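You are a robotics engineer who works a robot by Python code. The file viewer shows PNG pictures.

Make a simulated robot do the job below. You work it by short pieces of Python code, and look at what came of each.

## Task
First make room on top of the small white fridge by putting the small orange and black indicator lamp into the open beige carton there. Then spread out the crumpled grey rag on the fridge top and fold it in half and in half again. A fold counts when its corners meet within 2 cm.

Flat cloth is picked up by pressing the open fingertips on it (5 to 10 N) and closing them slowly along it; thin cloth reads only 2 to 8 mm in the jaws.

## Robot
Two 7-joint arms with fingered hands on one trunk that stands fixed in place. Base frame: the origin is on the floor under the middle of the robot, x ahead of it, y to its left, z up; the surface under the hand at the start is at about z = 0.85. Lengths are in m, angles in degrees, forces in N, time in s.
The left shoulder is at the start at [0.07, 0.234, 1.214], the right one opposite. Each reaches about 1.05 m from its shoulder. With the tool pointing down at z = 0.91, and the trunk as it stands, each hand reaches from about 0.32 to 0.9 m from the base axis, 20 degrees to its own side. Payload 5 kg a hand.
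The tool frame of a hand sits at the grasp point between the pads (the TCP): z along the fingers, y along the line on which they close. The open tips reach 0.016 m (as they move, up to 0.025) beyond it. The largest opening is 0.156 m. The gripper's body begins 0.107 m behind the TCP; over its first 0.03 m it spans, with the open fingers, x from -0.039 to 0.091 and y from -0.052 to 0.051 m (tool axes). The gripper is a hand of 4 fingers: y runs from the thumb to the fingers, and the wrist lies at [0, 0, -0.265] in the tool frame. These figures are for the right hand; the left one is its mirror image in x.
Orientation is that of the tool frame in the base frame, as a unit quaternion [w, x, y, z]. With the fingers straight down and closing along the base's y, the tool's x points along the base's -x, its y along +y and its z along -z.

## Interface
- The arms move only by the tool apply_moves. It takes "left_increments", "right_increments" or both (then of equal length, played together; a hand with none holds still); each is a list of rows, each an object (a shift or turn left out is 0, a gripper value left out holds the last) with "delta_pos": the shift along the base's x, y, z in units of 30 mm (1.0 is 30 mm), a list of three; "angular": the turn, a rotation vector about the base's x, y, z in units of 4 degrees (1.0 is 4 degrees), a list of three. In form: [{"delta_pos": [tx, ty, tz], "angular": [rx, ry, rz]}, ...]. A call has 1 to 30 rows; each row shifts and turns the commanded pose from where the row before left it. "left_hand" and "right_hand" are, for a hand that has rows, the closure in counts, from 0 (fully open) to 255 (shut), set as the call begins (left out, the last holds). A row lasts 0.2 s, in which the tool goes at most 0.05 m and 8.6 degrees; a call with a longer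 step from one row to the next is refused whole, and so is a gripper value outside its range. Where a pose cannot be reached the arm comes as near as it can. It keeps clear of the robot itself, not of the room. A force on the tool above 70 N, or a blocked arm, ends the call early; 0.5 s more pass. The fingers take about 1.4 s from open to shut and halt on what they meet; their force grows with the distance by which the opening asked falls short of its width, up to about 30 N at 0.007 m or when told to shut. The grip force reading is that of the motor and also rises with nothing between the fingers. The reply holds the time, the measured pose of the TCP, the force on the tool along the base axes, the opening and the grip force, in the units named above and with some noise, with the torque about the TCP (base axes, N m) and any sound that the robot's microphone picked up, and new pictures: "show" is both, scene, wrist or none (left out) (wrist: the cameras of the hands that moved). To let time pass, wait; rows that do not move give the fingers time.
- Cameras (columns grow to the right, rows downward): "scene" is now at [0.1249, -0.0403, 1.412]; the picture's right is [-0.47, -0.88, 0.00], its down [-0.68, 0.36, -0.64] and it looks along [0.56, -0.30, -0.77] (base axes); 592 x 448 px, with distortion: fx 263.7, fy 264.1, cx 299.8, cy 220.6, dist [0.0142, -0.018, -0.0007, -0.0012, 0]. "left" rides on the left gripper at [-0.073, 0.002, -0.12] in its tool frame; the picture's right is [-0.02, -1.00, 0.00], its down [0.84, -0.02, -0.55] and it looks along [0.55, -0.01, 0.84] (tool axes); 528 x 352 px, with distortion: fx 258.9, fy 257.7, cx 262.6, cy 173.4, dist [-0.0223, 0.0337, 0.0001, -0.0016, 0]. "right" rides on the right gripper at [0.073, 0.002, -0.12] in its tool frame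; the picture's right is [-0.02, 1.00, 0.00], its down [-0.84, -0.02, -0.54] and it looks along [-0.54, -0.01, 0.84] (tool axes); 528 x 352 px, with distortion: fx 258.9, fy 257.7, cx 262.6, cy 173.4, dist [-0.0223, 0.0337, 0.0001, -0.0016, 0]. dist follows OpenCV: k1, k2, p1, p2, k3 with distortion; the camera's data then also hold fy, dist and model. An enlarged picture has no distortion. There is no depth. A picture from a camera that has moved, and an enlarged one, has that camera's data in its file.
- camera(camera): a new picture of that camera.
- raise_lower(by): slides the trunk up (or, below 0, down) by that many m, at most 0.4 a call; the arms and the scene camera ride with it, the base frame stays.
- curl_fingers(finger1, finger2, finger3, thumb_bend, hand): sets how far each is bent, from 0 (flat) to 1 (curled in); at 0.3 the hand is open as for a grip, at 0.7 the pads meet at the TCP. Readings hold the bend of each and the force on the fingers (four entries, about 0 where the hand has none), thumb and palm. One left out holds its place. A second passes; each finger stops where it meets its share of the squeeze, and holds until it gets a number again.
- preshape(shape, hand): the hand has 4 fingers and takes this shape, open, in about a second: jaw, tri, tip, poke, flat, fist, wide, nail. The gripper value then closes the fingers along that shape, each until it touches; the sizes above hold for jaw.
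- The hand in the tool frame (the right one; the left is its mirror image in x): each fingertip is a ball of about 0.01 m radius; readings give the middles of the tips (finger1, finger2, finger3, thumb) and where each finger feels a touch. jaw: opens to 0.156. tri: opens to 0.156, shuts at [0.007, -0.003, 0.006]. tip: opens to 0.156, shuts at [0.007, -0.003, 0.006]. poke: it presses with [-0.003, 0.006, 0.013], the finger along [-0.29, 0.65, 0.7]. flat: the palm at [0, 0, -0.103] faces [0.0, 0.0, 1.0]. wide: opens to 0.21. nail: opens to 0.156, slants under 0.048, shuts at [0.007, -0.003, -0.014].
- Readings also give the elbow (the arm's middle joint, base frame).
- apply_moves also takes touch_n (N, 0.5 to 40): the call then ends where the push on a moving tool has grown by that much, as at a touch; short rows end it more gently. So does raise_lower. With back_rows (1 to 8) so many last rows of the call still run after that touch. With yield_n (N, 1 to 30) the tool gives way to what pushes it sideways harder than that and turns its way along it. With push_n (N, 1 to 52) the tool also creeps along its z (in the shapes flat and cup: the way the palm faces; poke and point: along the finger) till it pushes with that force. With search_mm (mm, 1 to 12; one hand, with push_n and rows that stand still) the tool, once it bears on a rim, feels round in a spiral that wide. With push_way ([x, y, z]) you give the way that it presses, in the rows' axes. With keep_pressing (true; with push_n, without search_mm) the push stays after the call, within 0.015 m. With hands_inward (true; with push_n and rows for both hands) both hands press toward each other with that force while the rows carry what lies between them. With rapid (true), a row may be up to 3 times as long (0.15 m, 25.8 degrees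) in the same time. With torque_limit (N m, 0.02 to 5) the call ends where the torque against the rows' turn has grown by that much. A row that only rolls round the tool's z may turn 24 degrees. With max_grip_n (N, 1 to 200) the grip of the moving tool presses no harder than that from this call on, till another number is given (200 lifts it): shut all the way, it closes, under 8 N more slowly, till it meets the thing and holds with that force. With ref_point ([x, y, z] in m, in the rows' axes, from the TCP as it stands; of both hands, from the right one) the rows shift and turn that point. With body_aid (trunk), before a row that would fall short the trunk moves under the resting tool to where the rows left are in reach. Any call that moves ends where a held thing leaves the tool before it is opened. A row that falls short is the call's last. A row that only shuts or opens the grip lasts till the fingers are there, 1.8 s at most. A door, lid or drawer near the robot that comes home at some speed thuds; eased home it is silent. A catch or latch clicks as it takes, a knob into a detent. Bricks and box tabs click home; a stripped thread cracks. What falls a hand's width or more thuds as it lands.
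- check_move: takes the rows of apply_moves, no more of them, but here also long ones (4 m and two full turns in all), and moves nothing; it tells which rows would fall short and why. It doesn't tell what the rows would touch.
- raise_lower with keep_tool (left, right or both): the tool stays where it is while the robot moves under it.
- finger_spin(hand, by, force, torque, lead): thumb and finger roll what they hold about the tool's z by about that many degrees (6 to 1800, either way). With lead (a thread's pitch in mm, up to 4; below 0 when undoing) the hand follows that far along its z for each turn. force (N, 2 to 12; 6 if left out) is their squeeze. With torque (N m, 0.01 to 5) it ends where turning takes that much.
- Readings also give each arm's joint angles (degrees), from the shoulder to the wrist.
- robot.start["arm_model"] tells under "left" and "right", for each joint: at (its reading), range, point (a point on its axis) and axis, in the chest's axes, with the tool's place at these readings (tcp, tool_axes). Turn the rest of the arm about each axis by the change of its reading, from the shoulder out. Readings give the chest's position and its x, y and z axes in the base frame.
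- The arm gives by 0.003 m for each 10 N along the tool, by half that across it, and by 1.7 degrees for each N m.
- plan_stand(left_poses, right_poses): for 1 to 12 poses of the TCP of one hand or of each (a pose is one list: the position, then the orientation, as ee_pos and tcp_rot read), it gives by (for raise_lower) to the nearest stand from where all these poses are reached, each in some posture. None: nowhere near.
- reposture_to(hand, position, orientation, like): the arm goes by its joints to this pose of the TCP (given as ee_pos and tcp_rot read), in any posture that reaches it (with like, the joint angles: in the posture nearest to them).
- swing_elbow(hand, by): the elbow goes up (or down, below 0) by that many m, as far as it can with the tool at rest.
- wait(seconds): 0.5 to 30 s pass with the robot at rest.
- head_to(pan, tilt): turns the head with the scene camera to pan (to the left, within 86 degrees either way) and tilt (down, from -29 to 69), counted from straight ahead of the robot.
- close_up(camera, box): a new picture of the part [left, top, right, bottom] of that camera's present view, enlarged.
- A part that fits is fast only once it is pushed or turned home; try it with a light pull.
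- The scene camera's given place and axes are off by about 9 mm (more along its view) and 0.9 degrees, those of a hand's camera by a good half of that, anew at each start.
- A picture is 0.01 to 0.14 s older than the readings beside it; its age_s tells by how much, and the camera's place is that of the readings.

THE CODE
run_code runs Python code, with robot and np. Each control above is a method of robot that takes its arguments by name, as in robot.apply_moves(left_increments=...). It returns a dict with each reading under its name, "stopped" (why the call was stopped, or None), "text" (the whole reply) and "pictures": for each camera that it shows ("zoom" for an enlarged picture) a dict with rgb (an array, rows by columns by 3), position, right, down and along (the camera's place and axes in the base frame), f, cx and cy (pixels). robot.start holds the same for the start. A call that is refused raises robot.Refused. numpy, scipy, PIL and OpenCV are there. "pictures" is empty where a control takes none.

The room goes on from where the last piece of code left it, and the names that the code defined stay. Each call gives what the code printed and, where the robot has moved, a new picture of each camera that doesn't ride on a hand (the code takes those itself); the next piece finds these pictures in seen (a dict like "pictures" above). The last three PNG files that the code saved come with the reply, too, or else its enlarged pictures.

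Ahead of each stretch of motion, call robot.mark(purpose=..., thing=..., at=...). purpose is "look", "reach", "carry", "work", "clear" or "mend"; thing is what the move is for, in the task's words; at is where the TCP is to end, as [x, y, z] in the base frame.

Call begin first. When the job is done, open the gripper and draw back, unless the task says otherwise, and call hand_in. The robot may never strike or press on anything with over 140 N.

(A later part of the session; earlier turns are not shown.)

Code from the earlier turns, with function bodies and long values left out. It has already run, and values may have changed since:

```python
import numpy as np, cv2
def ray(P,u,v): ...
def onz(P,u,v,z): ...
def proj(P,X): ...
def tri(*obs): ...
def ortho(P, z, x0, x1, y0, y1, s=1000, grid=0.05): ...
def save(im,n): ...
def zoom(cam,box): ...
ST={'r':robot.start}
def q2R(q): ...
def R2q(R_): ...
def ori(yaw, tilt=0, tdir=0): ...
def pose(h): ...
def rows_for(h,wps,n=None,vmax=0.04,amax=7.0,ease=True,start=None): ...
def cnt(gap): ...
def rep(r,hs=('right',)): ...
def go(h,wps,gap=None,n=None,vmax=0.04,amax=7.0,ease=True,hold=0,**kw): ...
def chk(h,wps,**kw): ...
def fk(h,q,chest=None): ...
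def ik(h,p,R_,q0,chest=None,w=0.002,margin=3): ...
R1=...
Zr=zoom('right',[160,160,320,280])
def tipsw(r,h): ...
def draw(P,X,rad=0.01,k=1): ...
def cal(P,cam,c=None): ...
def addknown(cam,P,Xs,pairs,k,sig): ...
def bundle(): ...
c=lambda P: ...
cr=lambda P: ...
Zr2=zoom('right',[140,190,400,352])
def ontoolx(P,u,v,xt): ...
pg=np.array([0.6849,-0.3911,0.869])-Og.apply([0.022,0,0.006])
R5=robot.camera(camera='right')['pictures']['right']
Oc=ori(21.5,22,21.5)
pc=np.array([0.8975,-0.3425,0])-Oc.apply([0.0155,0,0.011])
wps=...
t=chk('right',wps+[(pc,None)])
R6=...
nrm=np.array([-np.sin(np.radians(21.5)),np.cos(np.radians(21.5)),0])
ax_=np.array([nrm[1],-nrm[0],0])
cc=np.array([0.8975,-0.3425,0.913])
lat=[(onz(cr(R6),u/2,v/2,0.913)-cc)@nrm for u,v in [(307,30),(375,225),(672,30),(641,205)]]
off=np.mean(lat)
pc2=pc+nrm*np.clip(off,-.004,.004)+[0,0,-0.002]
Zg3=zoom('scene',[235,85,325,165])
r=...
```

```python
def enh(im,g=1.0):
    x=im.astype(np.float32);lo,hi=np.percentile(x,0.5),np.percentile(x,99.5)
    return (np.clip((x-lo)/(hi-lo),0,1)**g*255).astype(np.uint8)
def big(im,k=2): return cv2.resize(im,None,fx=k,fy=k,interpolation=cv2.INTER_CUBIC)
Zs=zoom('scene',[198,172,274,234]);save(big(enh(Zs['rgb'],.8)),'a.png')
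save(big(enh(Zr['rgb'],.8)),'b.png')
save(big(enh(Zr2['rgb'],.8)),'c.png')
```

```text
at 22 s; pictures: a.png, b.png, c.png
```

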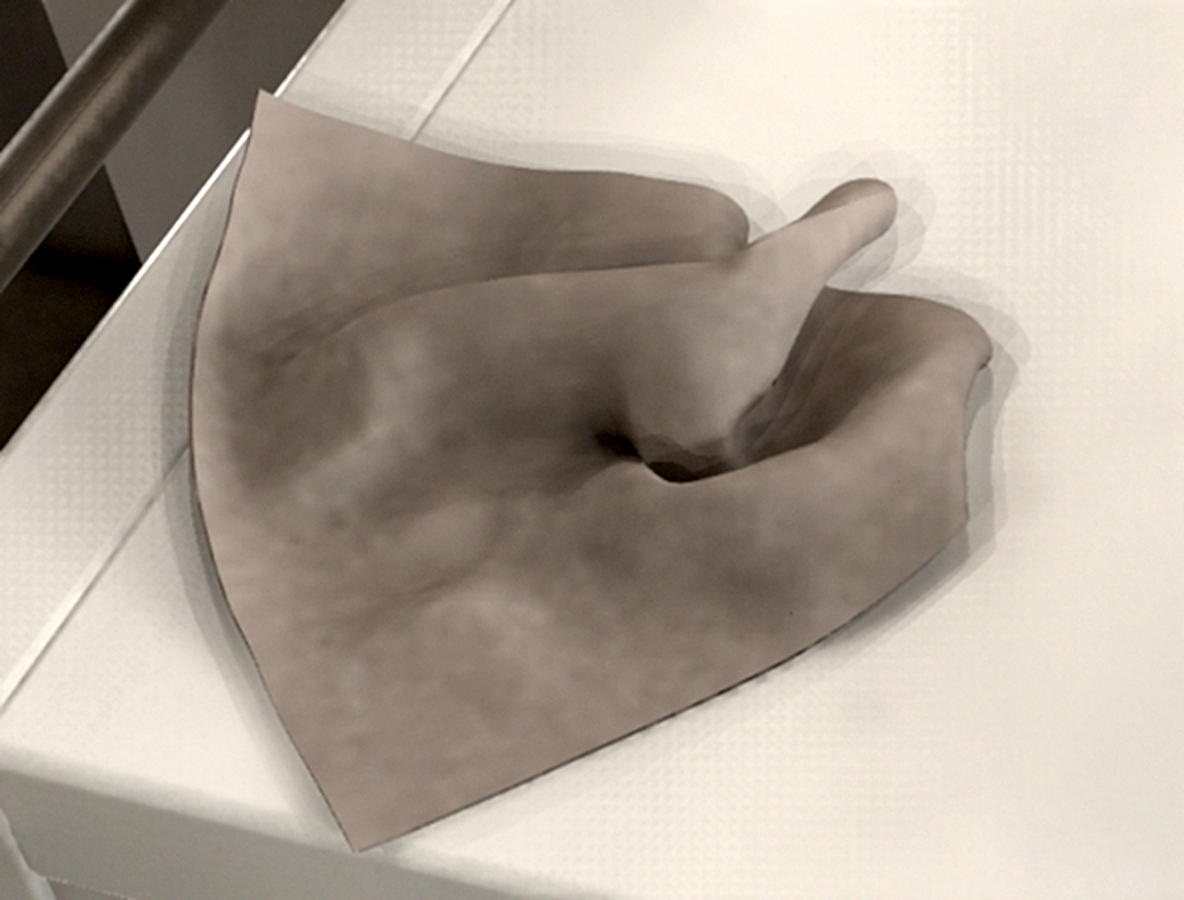

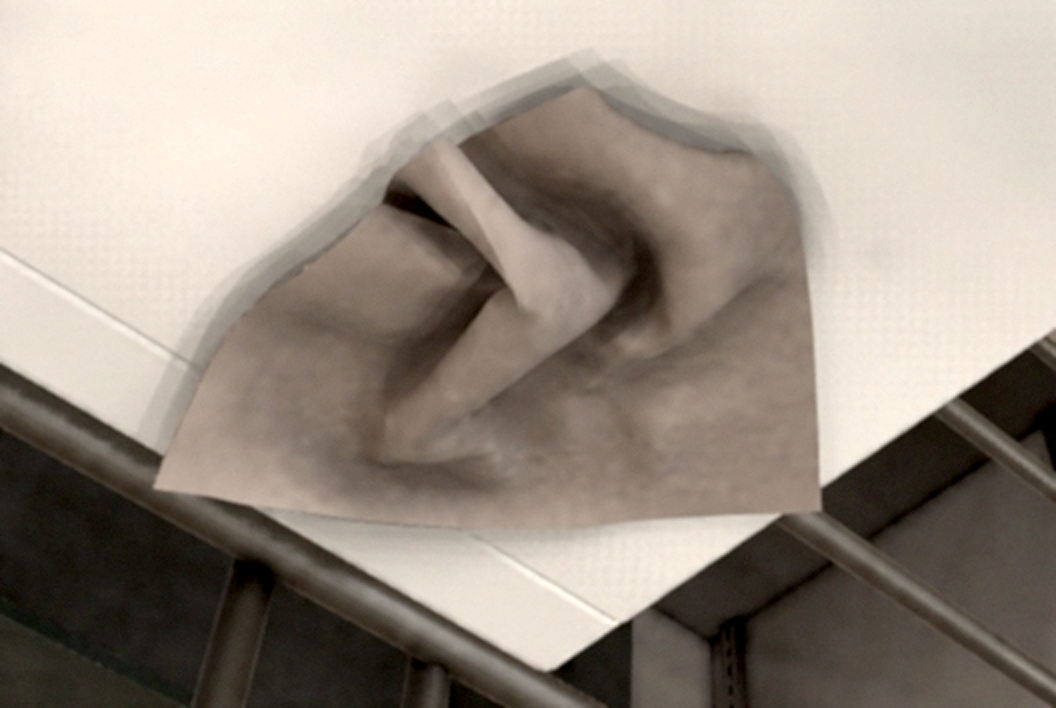

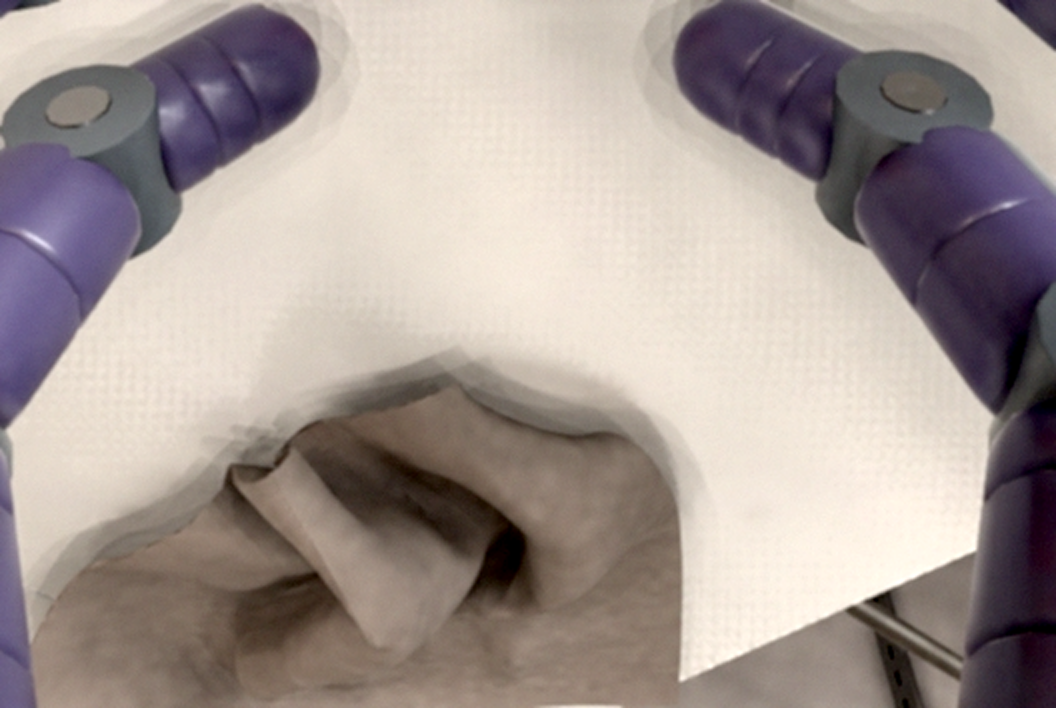

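```python
def curve3d(Pa,ptsa,Pb,polyb,zr=(0.84,0.93)):
    polyb=np.array(polyb,float);out=[]
    for u,v in ptsa:
        zs=np.linspace(*zr,181);X=np.array([onz(Pa,u,v,z) for z in zs]);uv=proj(Pb,X)
        d=np.full(len(zs),1e9)
        for a,b in zip(polyb[:-1],polyb[1:]):
            t=np.clip(((uv-a)@(b-a))/((b-a)@(b-a)),0,1);d=np.minimum(d,np.linalg.norm(uv-a-t[:,None]*(b-a),axis=1))
        i=d.argmin();out.append(np.r_[X[i],d[i]])
    return np.array(out)
eA=np.array([(357,851),(310,765),(262,675),(222,580),(197,490),(191,400),(203,310),(227,230),(245,160),(260,90)])/2
eB=np.array([(822,512),(700,517),(600,524),(500,528),(400,521),(300,510),(220,497),(155,488)])/2
E=curve3d(c(Zs),eA,cr(Zr),eB);print(E,np.linalg.norm(np.diff(E[:,:3],axis=0),axis=1).sum())
for n,a,b in [('D',(990,362),(590,88)),('kink',(968,520),(750,152)),('ridge tip',(893,200),(440,140)),('top',(690,330),(535,305))]:
    print(n,tri((c(Zs),a[0]/2,a[1]/2),(cr(Zr),b[0]/2,b[1]/2)))
# fridge edges
e1=[onz(cr(Zr),u/2,v/2,0.85) for u,v in [(552,670),(1054,330),(0,365)]]
e1+= [onz(cr(R1),840/2,310/2,0.85),onz(cr(R6),1054/2,150/2,0.85),onz(cr(R6),770/2,237/2,0.85)]
print(np.array(e1))
for i in (1,2,3,4,5): d=e1[i]-e1[0];print(np.degrees(np.arctan2(d[1],d[0])),np.linalg.norm(d))
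```

```text
[[ 0.6097 -0.0484  0.8545  1.6152]
 [ 0.634  -0.0468  0.8545  0.1987]
 [ 0.6603 -0.0454  0.8545  0.1521]
 [ 0.6866 -0.0455  0.856   0.1655]
 [ 0.7103 -0.0479  0.8585  0.2051]
 [ 0.7335 -0.0538  0.8605  0.2852]
 [ 0.7523 -0.0631  0.8655  0.146 ]
 [ 0.7665 -0.0738  0.8715  0.0601]
 [ 0.7809 -0.0829  0.8755  0.2275]
 [ 0.7955 -0.0916  0.88    0.4547]] 0.2004001598819289
D (array([ 0.6727, -0.2024,  0.8542]), [0.0006, 0.0006])
kink (array([ 0.6336, -0.1812,  0.8537]), [0.0001, 0.0001])
ridge tip (array([ 0.7085, -0.1989,  0.8713]), [0.0004, 0.0004])
top (array([ 0.6895, -0.1478,  0.8733]), [0.0009, 0.0009])
[[ 0.6965  0.0327  0.85  ]
 [ 0.5481 -0.1152  0.85  ]
 [ 0.8434 -0.1095  0.85  ]
 [ 0.4356 -0.227   0.85  ]
 [ 0.845  -0.1156  0.85  ]
 [ 0.9252 -0.1938  0.85  ]]
-135.1024889430917 0.2094682986202184
-44.04343340268951 0.2044875337151978
-135.12583985897504 0.36806807732277985
-44.94299873921953 0.20993137221403474
-44.72001136024914 0.3218712937614912
at 22 s; pictures: none, as the robot has not moved
```

```python
FC=np.array([0.6965,0.0327,0]);UU=np.array([-1,-1,0])/2**.5;VV=np.array([1,-1,0])/2**.5
def W(u,v,z): return FC+u*UU+v*VV+[0,0,z]
def UV(X): X=np.array(X)[...,:3];return np.stack([(X-FC)@UU,(X-FC)@VV,X[...,2]],-1)
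def orthoF(P,z=0.855,u0=-0.04,u1=0.40,v0=-0.04,v1=0.40,s=2000,grid=0.05,e=True):
    # right = +u, up = +v
    H=int((v1-v0)*s);Wd=int((u1-u0)*s)
    U,V=np.meshgrid(u0+(np.arange(Wd)+.5)/s,v1-(np.arange(H)+.5)/s)
    X=FC+U.reshape(-1,1)*UU+V.reshape(-1,1)*VV+[0,0,z]
    uv=proj(P,X).reshape(H,Wd,2).astype(np.float32)
    src=enh(P['rgb'],.8) if e else P['rgb']
    im=np.ascontiguousarray(cv2.remap(src,uv[...,0],uv[...,1],cv2.INTER_CUBIC));ov=im.copy()
    if grid:
        for g in np.arange(np.ceil(u0/grid)*grid,u1,grid):
            x=int(round((g-u0)*s));cv2.line(ov,(x,0),(x,H),(0,160,255),1);cv2.putText(im,'%.2f'%g,(x+2,12),0,.45,(255,0,0),1)
        for g in np.arange(np.ceil(v0/grid)*grid,v1,grid):
            y=int(round((v1-g)*s));cv2.line(ov,(0,y),(Wd,y),(0,160,255),1);cv2.putText(im,'%.2f'%g,(2,y-2),0,.45,(255,0,0),1)
    return cv2.addWeighted(im,.7,ov,.3,0)
pp=np.array([0.7045,-0.083,0.87])
wps=[([0.895,-0.345,0.975],ori(20,21,21.5)),([0.80,-0.22,0.995],ori(5,10,10)),(pp+[0.004,-0.008,0.075],ori(-8,0,0)),(pp+[0,0,0.045],ori(-9))]
t=chk('right',wps+[(pp,None)])
if 'short' not in t['text']:
    robot.mark(purpose='reach',thing='grey rag',at=list(map(float,pp)))
    r=go('right',wps,gap=0.036,vmax=0.035)
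    R8=robot.camera(camera='right')['pictures']['right'];r8=r
    T=tipsw(r,'right');T2=T.copy();T2[:,2]=0.858
    save(draw(cr(R8),T2,rad=0.004,k=2),'a.png')
    Zs2=zoom('scene',[180,150,290,240]);save(draw(c(Zs2),T2,rad=0.004,k=2),'b.png')
```

```text
13 every row is in reach
right fingertips at the last pose, as now bent (base frame): [[0.687, -0.051, 0.865], [0.731, -0.058, 0.865], [0.722, -0.115, 0.865], [0.678, -0.109, 0.864]]
t 25.2 stopped None
right pos [0.7027, -0.0826, 0.9148] rot [0.004, 0.079, 0.997, 0.0] F [-0.2, 0.0, 0.3] gap 0.037 grip 0.0
  ff [0.0, 0.1, 0.0, 0.0, 0.0, 0.0] tips [[0.0221, 0.0279, 0.006], [-0.0224, 0.0275, 0.0065], [-0.0213, -0.0283, 0.0062], [0.0222, -0.0262, 0.0057]] 
  q [93.1, 28.5, -100.0, 67.7, -84.5, 82.7, 137.6] elbow [0.3917, -0.3723, 1.2286]
at 25 s; pictures: scene, a.png, b.png
```

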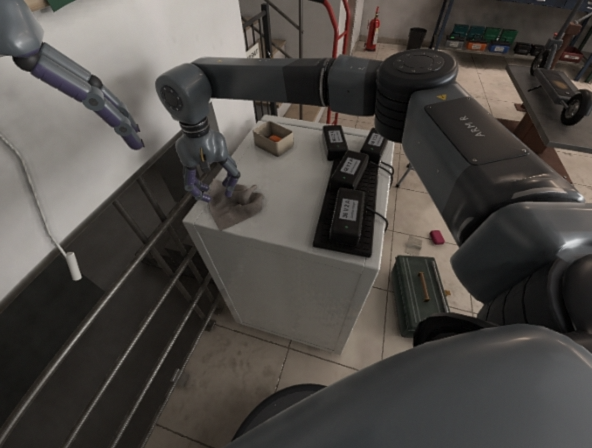

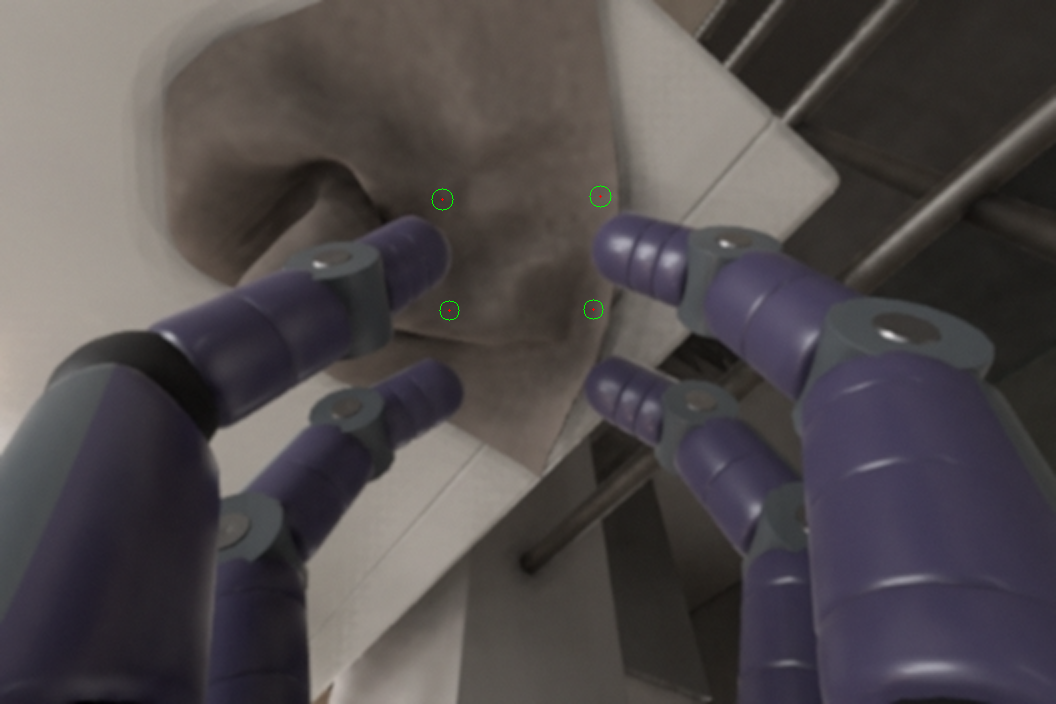

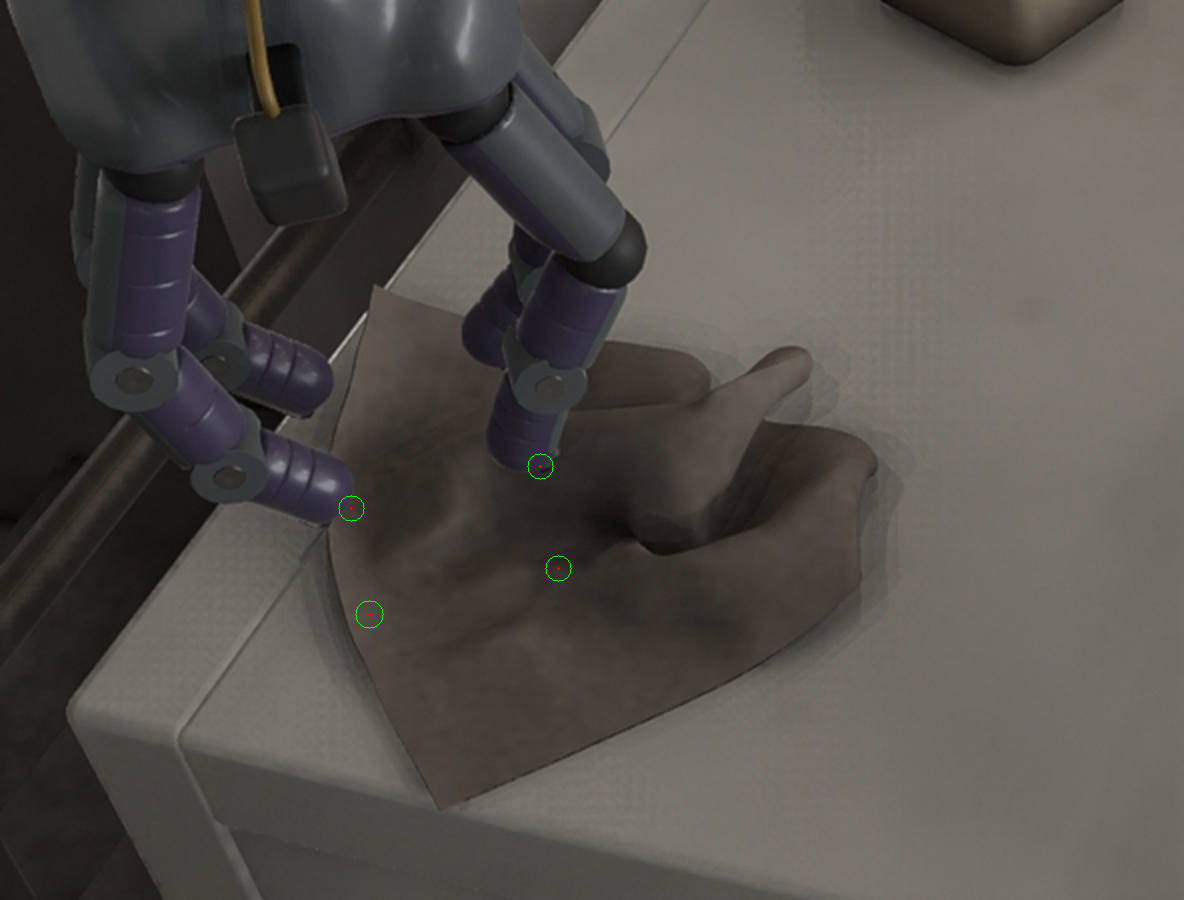

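```python
robot.mark(purpose='reach',thing='grey rag',at=[0.7045,-0.083,0.87])
r=go('right',[([0.7040,-0.0835,0.864],ori(-9))],vmax=0.01,touch_n=3)
print([l for l in r['text'].split('\n') if 'touch' in l])
R9=robot.camera(camera='right')['pictures']['right'];r9=r
save(big(R9['rgb']),'a.png')
Zs2=zoom('scene',[180,150,290,240]);save(big(Zs2['rgb']),'b.png')
```

```text
t 28.1 stopped stopped in row 7 (right hand): the force on the tool changed by as much as was asked; the commanded pose now lies on the row's line, as far along as the tool got
right pos [0.7048, -0.0834, 0.8678] rot [0.001, 0.081, 0.997, 0.001] F [0.8, -0.2, 1.5] gap 0.0366 grip 0.0
  ff [0.0, 0.0, 0.1, 0.0, 0.0, 0.0] tips [[0.0221, 0.0279, 0.006], [-0.0224, 0.0275, 0.0065], [-0.0228, -0.027, 0.0057], [0.0222, -0.0262, 0.0057]] 
  q [89.4, 27.3, -101.0, 65.2, -85.7, 79.5, 136.9] elbow [0.3984, -0.3686, 1.208]
[]
at 28 s; pictures: scene, a.png, b.png
```

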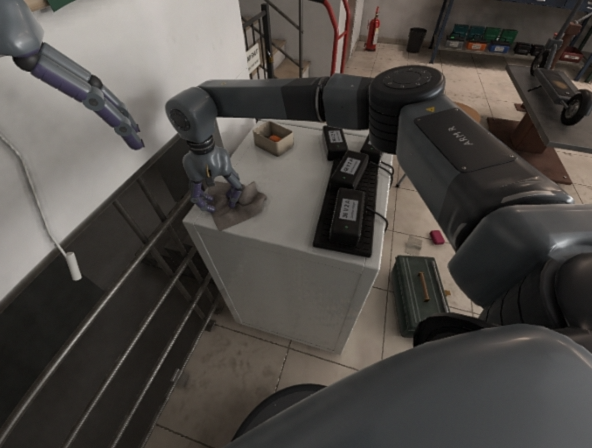

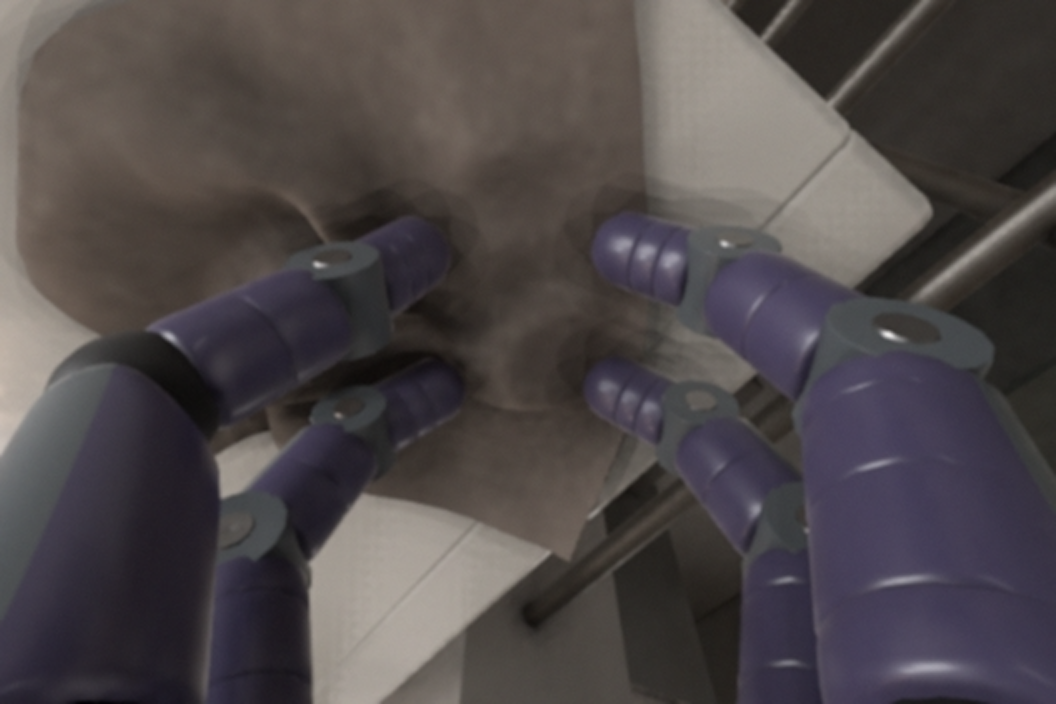

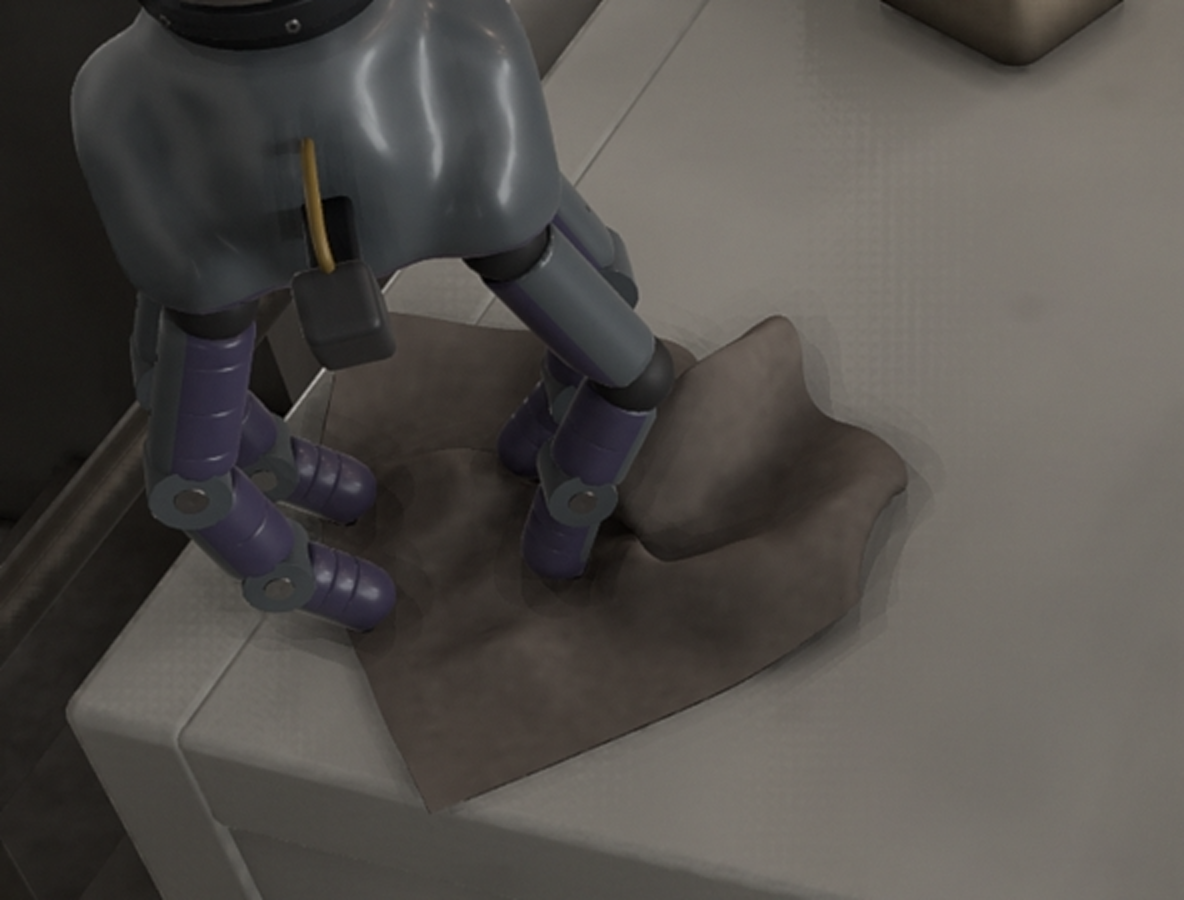

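```python
robot.mark(purpose='work',thing='grey rag',at=[0.7045,-0.083,0.866])
r=rep(robot.apply_moves(right_increments=[{}]*3,push_n=6))
print(r.get('right_mean force'),r.get('right_touch'))
r=rep(robot.apply_moves(right_increments=[{}]*8,push_n=6,right_hand=255,max_grip_n=7.5))
print(r.get('right_mean force'),r.get('right_touch'))
R10=robot.camera(camera='right')['pictures']['right']
save(big(enh(R10['rgb'],.8)),'a.png')
Zs2=zoom('scene',[180,150,290,240]);save(big(enh(Zs2['rgb'],.8)),'b.png')
```

```text
t 28.8 stopped None
right pos [0.706, -0.0844, 0.868] rot [0.002, 0.082, 0.997, 0.001] F [-0.4, -0.2, 5.2] gap 0.0366 grip 0.1
  ff [0.1, 0.0, 0.0, 0.1, 0.0, 0.0] tips [[0.0221, 0.0279, 0.006], [-0.0224, 0.0275, 0.0065], [-0.0228, -0.027, 0.0057], [0.0222, -0.0262, 0.0057]] 
  q [89.4, 27.2, -101.0, 65.1, -85.8, 79.4, 137.0] elbow [0.3984, -0.3686, 1.208]
[0.11, -0.19, 3.94] None
t 30.9 stopped None
right pos [0.7074, -0.0828, 0.8691] rot [0.002, 0.081, 0.997, 0.003] F [-0.5, -0.3, 7.7] gap 0.0 grip 7.8
  ff [0.0, 0.0, 0.0, 0.1, 0.1, 0.0] tips [[0.0221, 0.011, 0.0074], [-0.0219, 0.0085, 0.0074], [-0.0226, -0.0123, 0.0071], [0.022, -0.0092, 0.0064]] 
  q [89.4, 27.2, -100.9, 65.1, -85.8, 79.3, 136.9] elbow [0.3984, -0.3686, 1.208]
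[-0.14, -0.57, 6.51] None
at 32 s; pictures: scene, a.png, b.png
```

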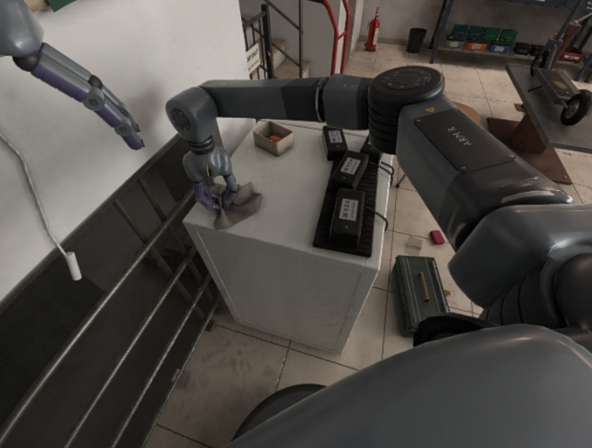

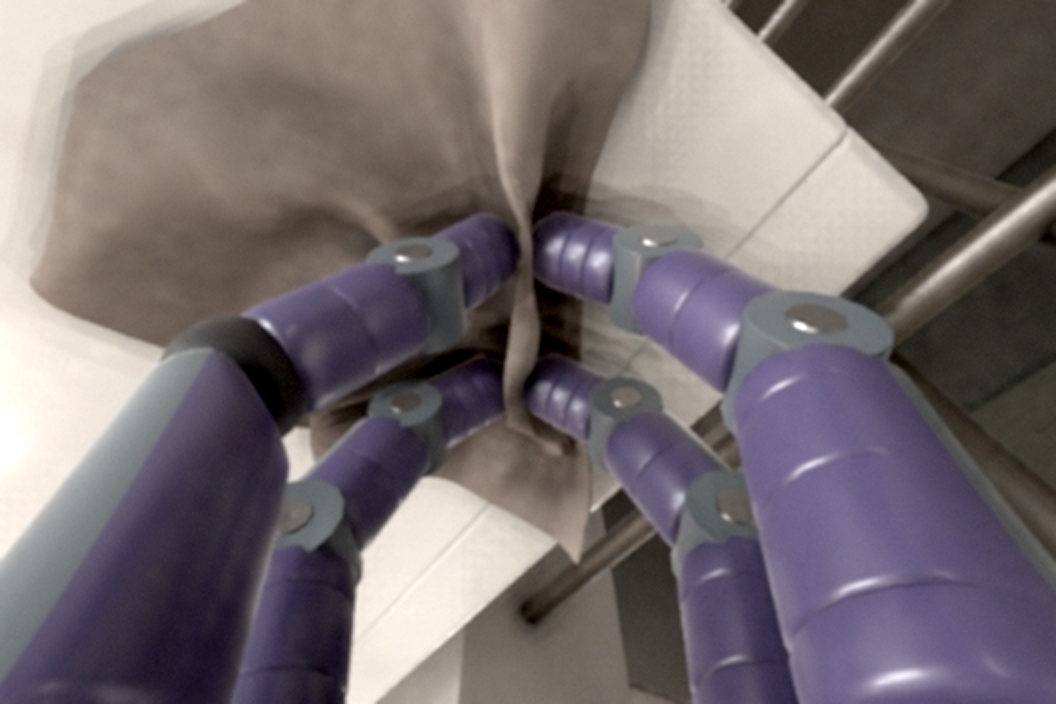

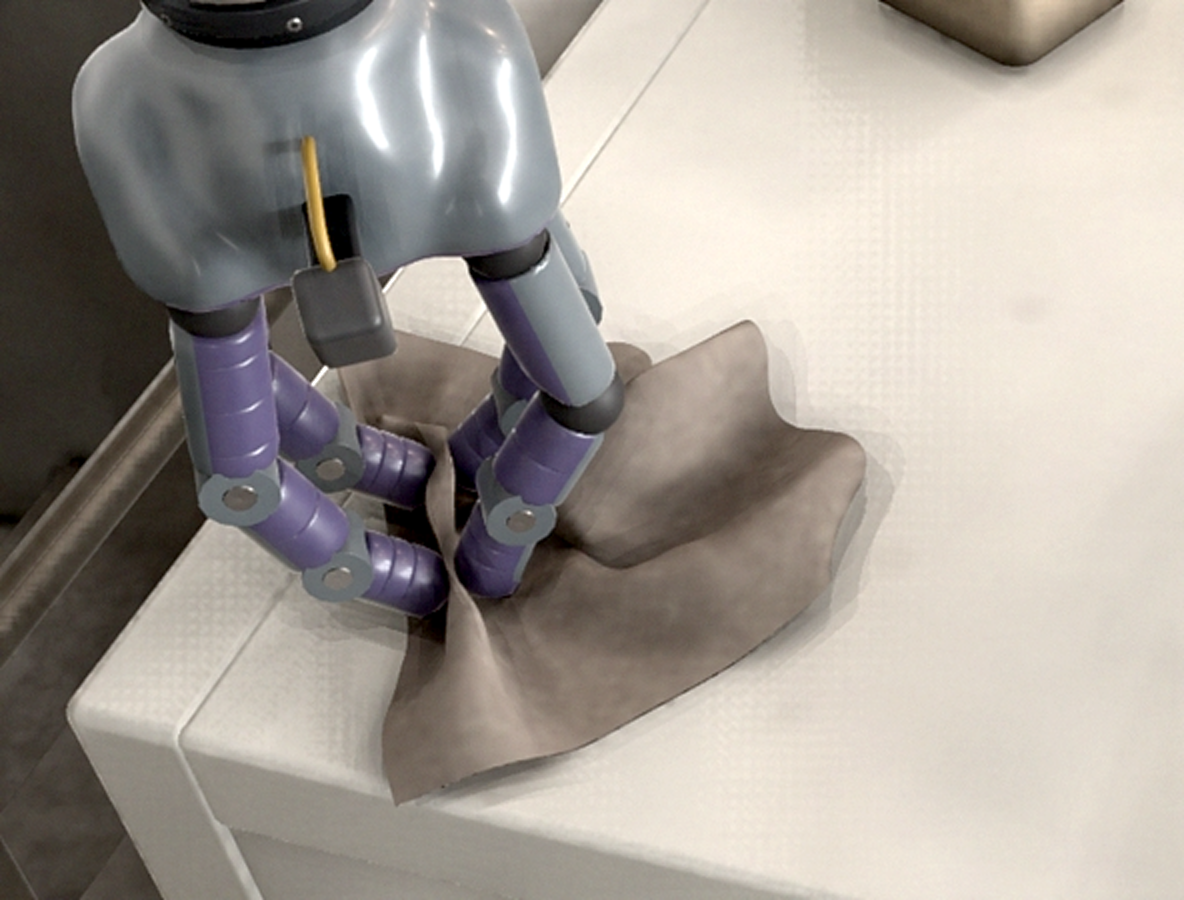

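```python
print(UV(pose('right')[0]))
robot.mark(purpose='work',thing='grey rag',at=list(map(float,W(0.17,0.25,1.09))))
r=go('right',[(W(0.082,0.098,0.90),ori(-8)),(W(0.12,0.14,0.99),ori(12))],vmax=0.022,max_grip_n=15,right_hand=255)
R11=robot.camera(camera='right')['pictures']['right']
save(big(enh(R11['rgb'],.8)),'a.png')
Zs2=zoom('scene',[170,110,330,240]);save(big(enh(Zs2['rgb'],.8)),'b.png')
```

```text
[0.074  0.0894 0.8691]
t 33.7 stopped None
right pos [0.709, -0.1526, 0.9852] rot [-0.002, -0.104, 0.995, -0.002] F [-0.2, -0.1, -0.4] gap 0.0 grip 15.2
  ff [0.1, 0.0, 0.1, 0.0, 0.0, 0.0] tips [[0.0221, 0.011, 0.0074], [-0.0234, 0.0068, 0.0072], [-0.022, -0.0112, 0.0057], [0.0224, -0.0081, 0.0071]] 
  q [97.3, 35.4, -97.2, 68.7, -83.5, 89.8, 110.9] elbow [0.3737, -0.4134, 1.2499]
at 34 s; pictures: scene, a.png, b.png
```

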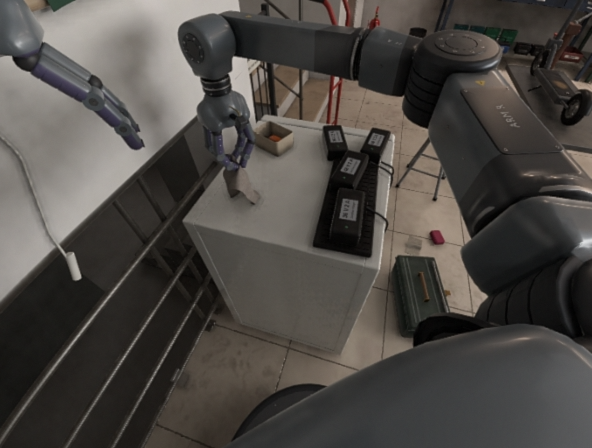

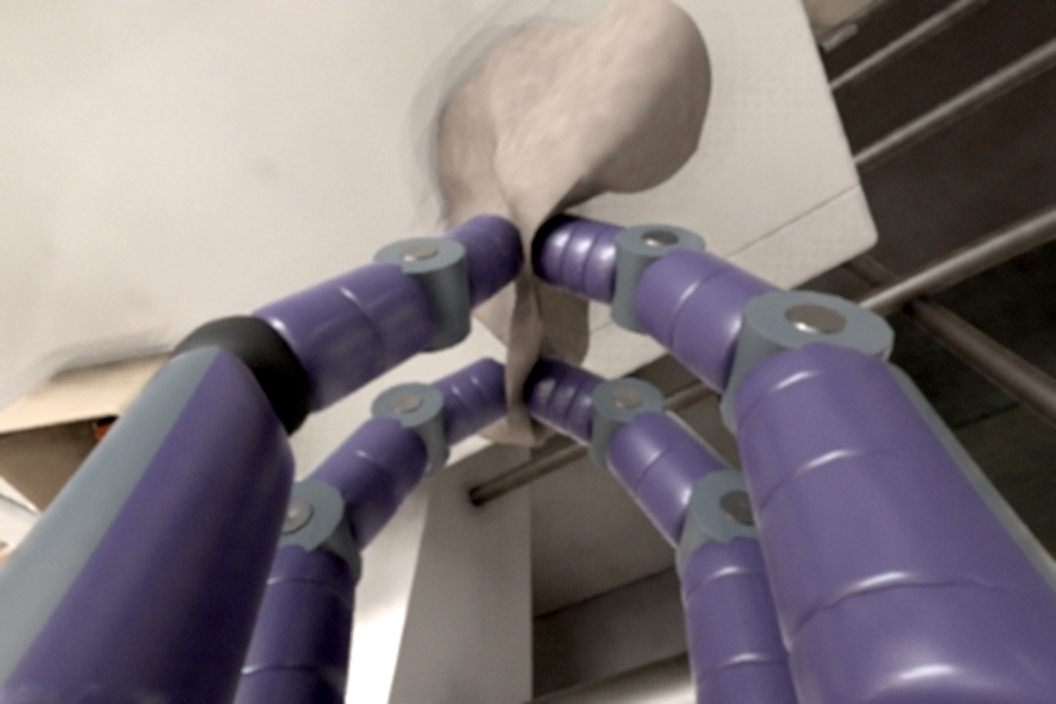

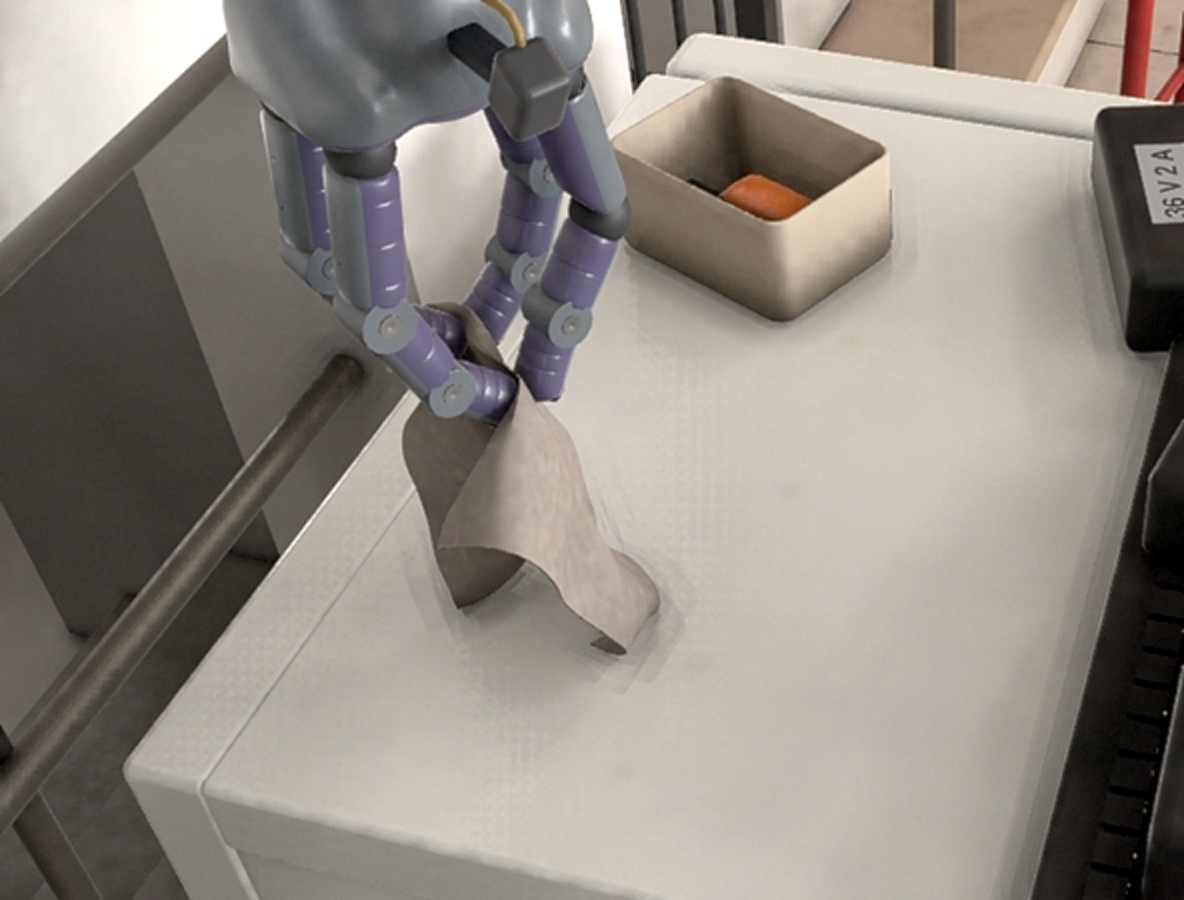

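```python
robot.mark(purpose='work',thing='grey rag',at=list(map(float,W(0.18,0.28,1.07))))
r=go('right',[(W(0.15,0.19,1.06),ori(28)),(W(0.185,0.28,1.075),ori(45))],vmax=0.025,amax=5,hold=2)
R12=robot.camera(camera='right')['pictures']['right'];r12=r
save(big(enh(R12['rgb'],.8)),'a.png')
Zs3=zoom('scene',[210,85,350,200]);save(big(enh(Zs3['rgb'],.8)),'b.png')
```

```text
t 36.8 stopped None
right pos [0.764, -0.2955, 1.0745] rot [0.0, -0.383, 0.924, -0.002] F [-0.1, 0.5, -0.3] gap 0.0 grip 14.7
  ff [0.0, 0.0, 0.1, 0.0, 0.0, 0.0] tips [[0.0221, 0.011, 0.0074], [-0.0234, 0.0068, 0.0072], [-0.022, -0.0112, 0.0057], [0.0224, -0.0081, 0.0071]] 
  q [102.0, 37.4, -94.5, 50.2, -84.8, 98.1, 57.6] elbow [0.3598, -0.4204, 1.2728]
at 37 s; pictures: scene, a.png, b.png
```

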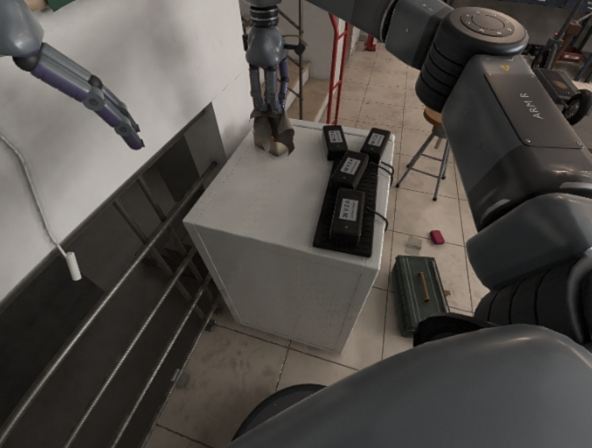

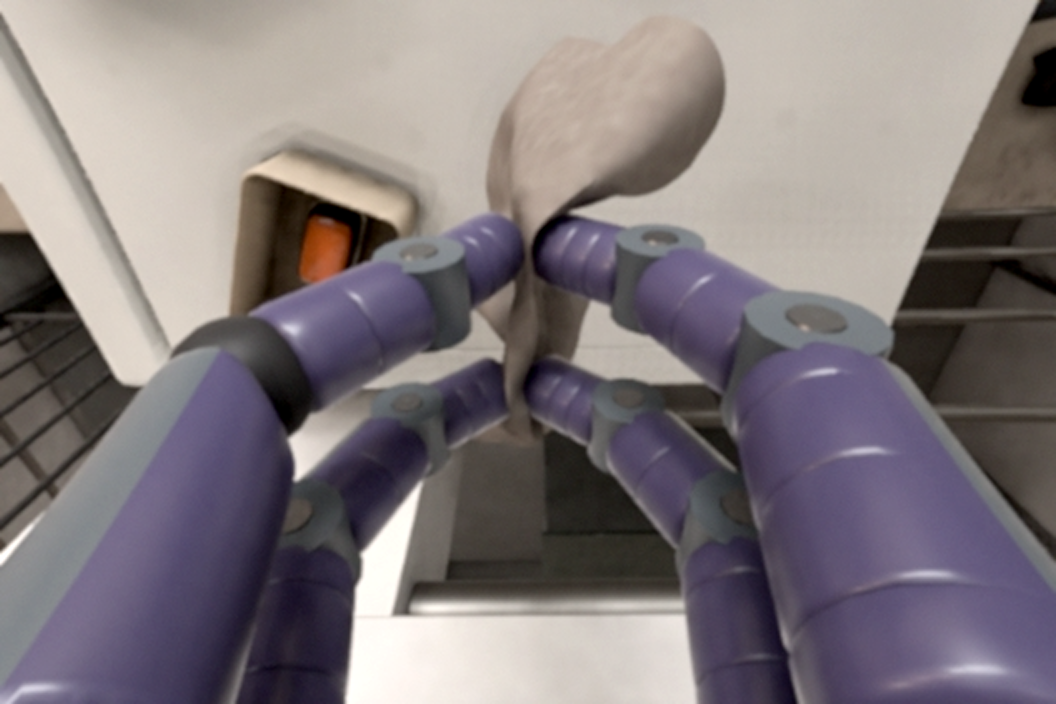

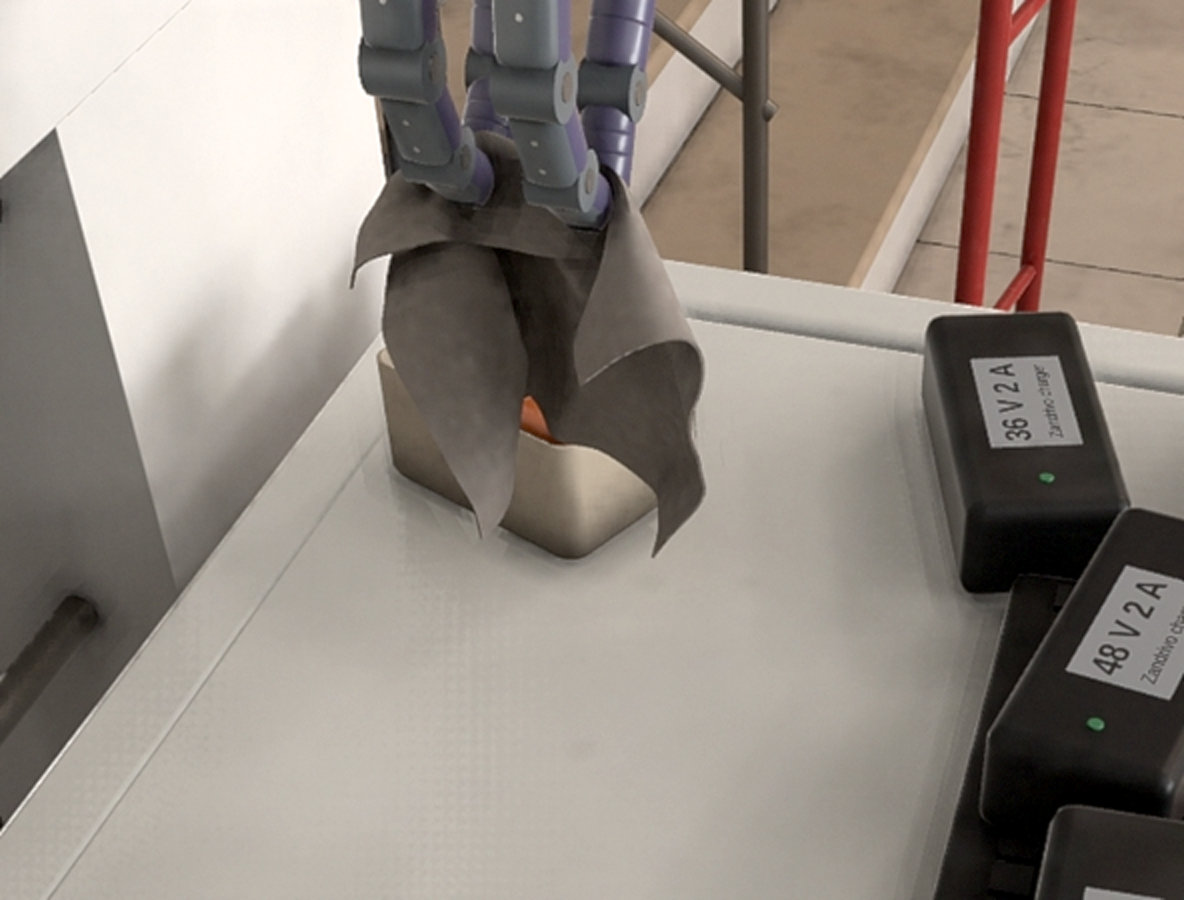

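```python
robot.mark(purpose='work',thing='grey rag',at=list(map(float,W(0.17,0.06,0.88))))
r=go('right',[(W(0.20,0.275,1.04),None),(W(0.195,0.22,1.005),None),(W(0.18,0.12,0.965),None)],vmax=0.018)
R13=robot.camera(camera='right')['pictures']['right']
save(big(enh(R13['rgb'],.8)),'a.png')
Zs3=zoom('scene',[195,125,335,240]);save(big(enh(Zs3['rgb'],.8)),'b.png')
```

```text
t 40.5 stopped None
right pos [0.6537, -0.179, 0.9661] rot [-0.001, -0.383, 0.924, -0.001] F [0.7, 0.5, -0.1] gap 0.0 grip 15.4
  ff [0.0, 0.0, 0.0, 0.1, 0.0, 0.1] tips [[0.0221, 0.011, 0.0074], [-0.0234, 0.0068, 0.0072], [-0.022, -0.0112, 0.0057], [0.0224, -0.0081, 0.0071]] 
  q [95.3, 45.6, -96.0, 82.9, -86.2, 88.4, 82.0] elbow [0.3385, -0.4628, 1.242]
at 41 s; pictures: scene, a.png, b.png
```

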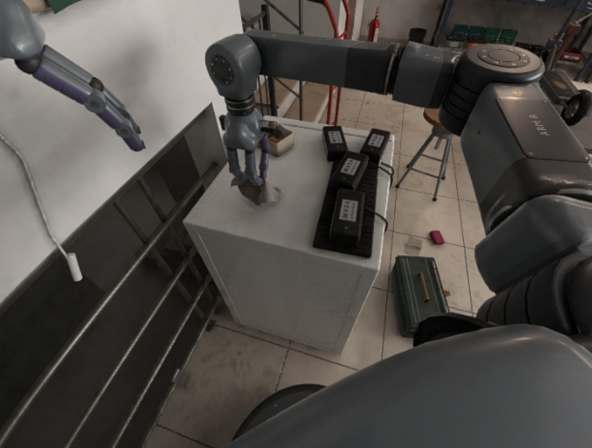

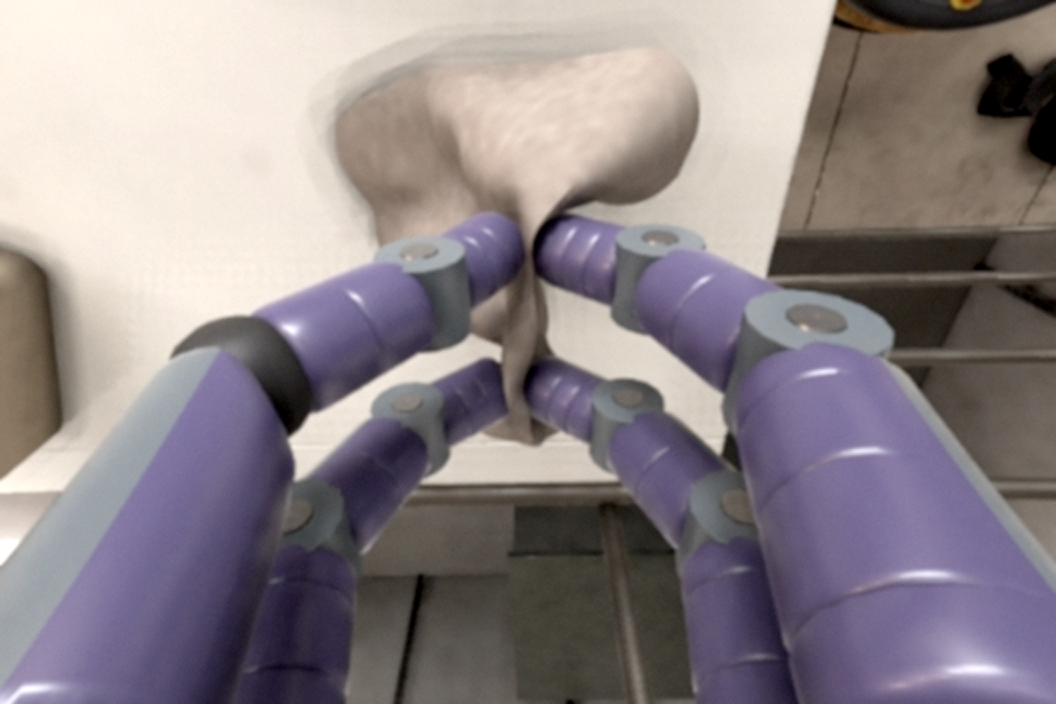

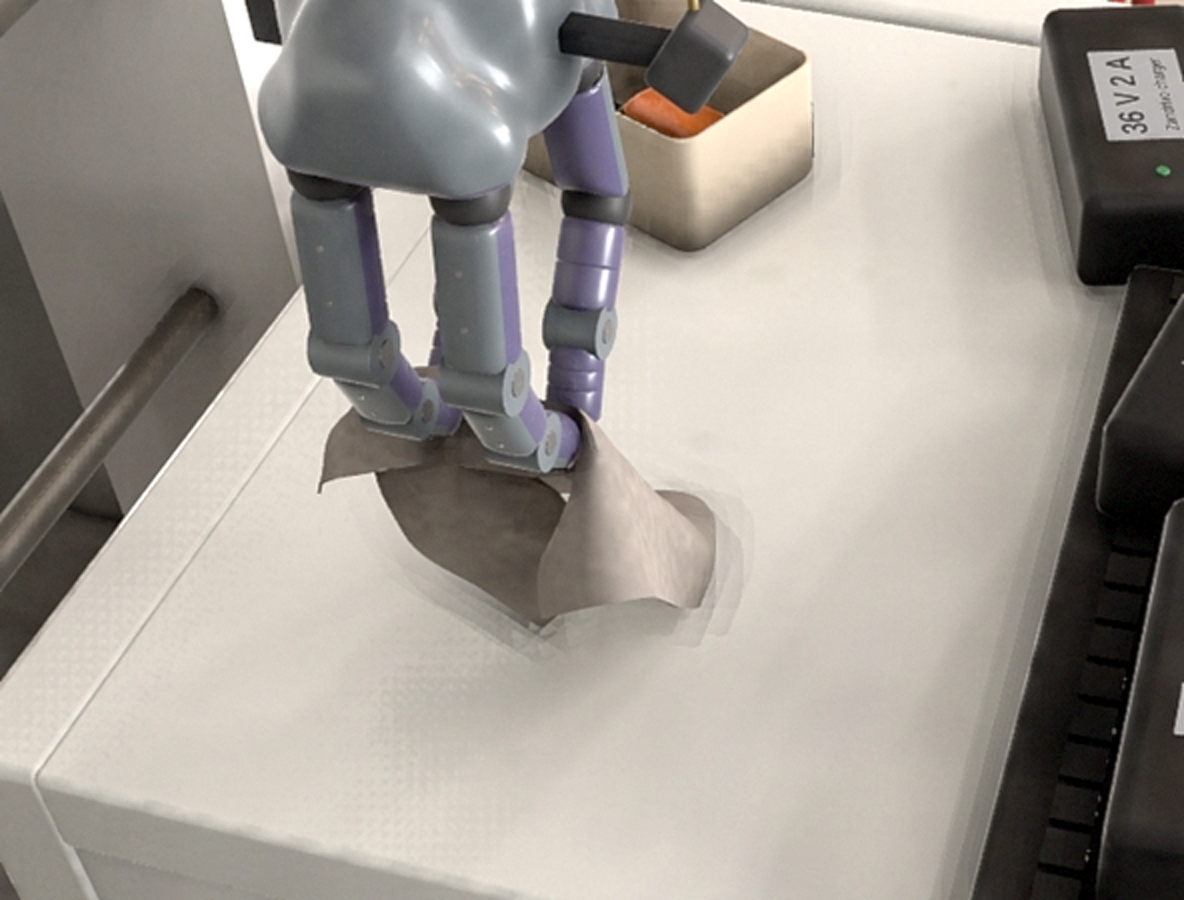

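```python
r13=ST['r']
for n,(u,v) in dict(C=(540,628),rt=(700,607),rb=(700,497),lft=(420,555)).items(): print(n,UV(onz(c(Zs3),u/2,v/2,0.855)))
for n,(u,v) in dict(back=(340,130),side=(430,68),A=(660,48)).items(): print(n,UV(onz(cr(R13),u/2,v/2,0.86)))
Zs4=zoom('scene',[222,165,292,220]);save(big(enh(Zs4['rgb'],.7)),'a.png')
Zr4=zoom('right',[150,0,390,230]);save(big(enh(Zr4['rgb'],.8)),'b.png')
L2=robot.camera(camera='left')['pictures']['left'];save(L2['rgb'],'c.png')
```

```text
C [0.181  0.1156 0.855 ]
rt [0.2349 0.1429 0.855 ]
rb [0.2146 0.2001 0.855 ]
lft [0.1215 0.1386 0.855 ]
back [0.2176 0.1944 0.86  ]
side [0.239  0.1555 0.86  ]
A [0.244  0.0687 0.86  ]
at 45 s; pictures: a.png, b.png, c.png
```

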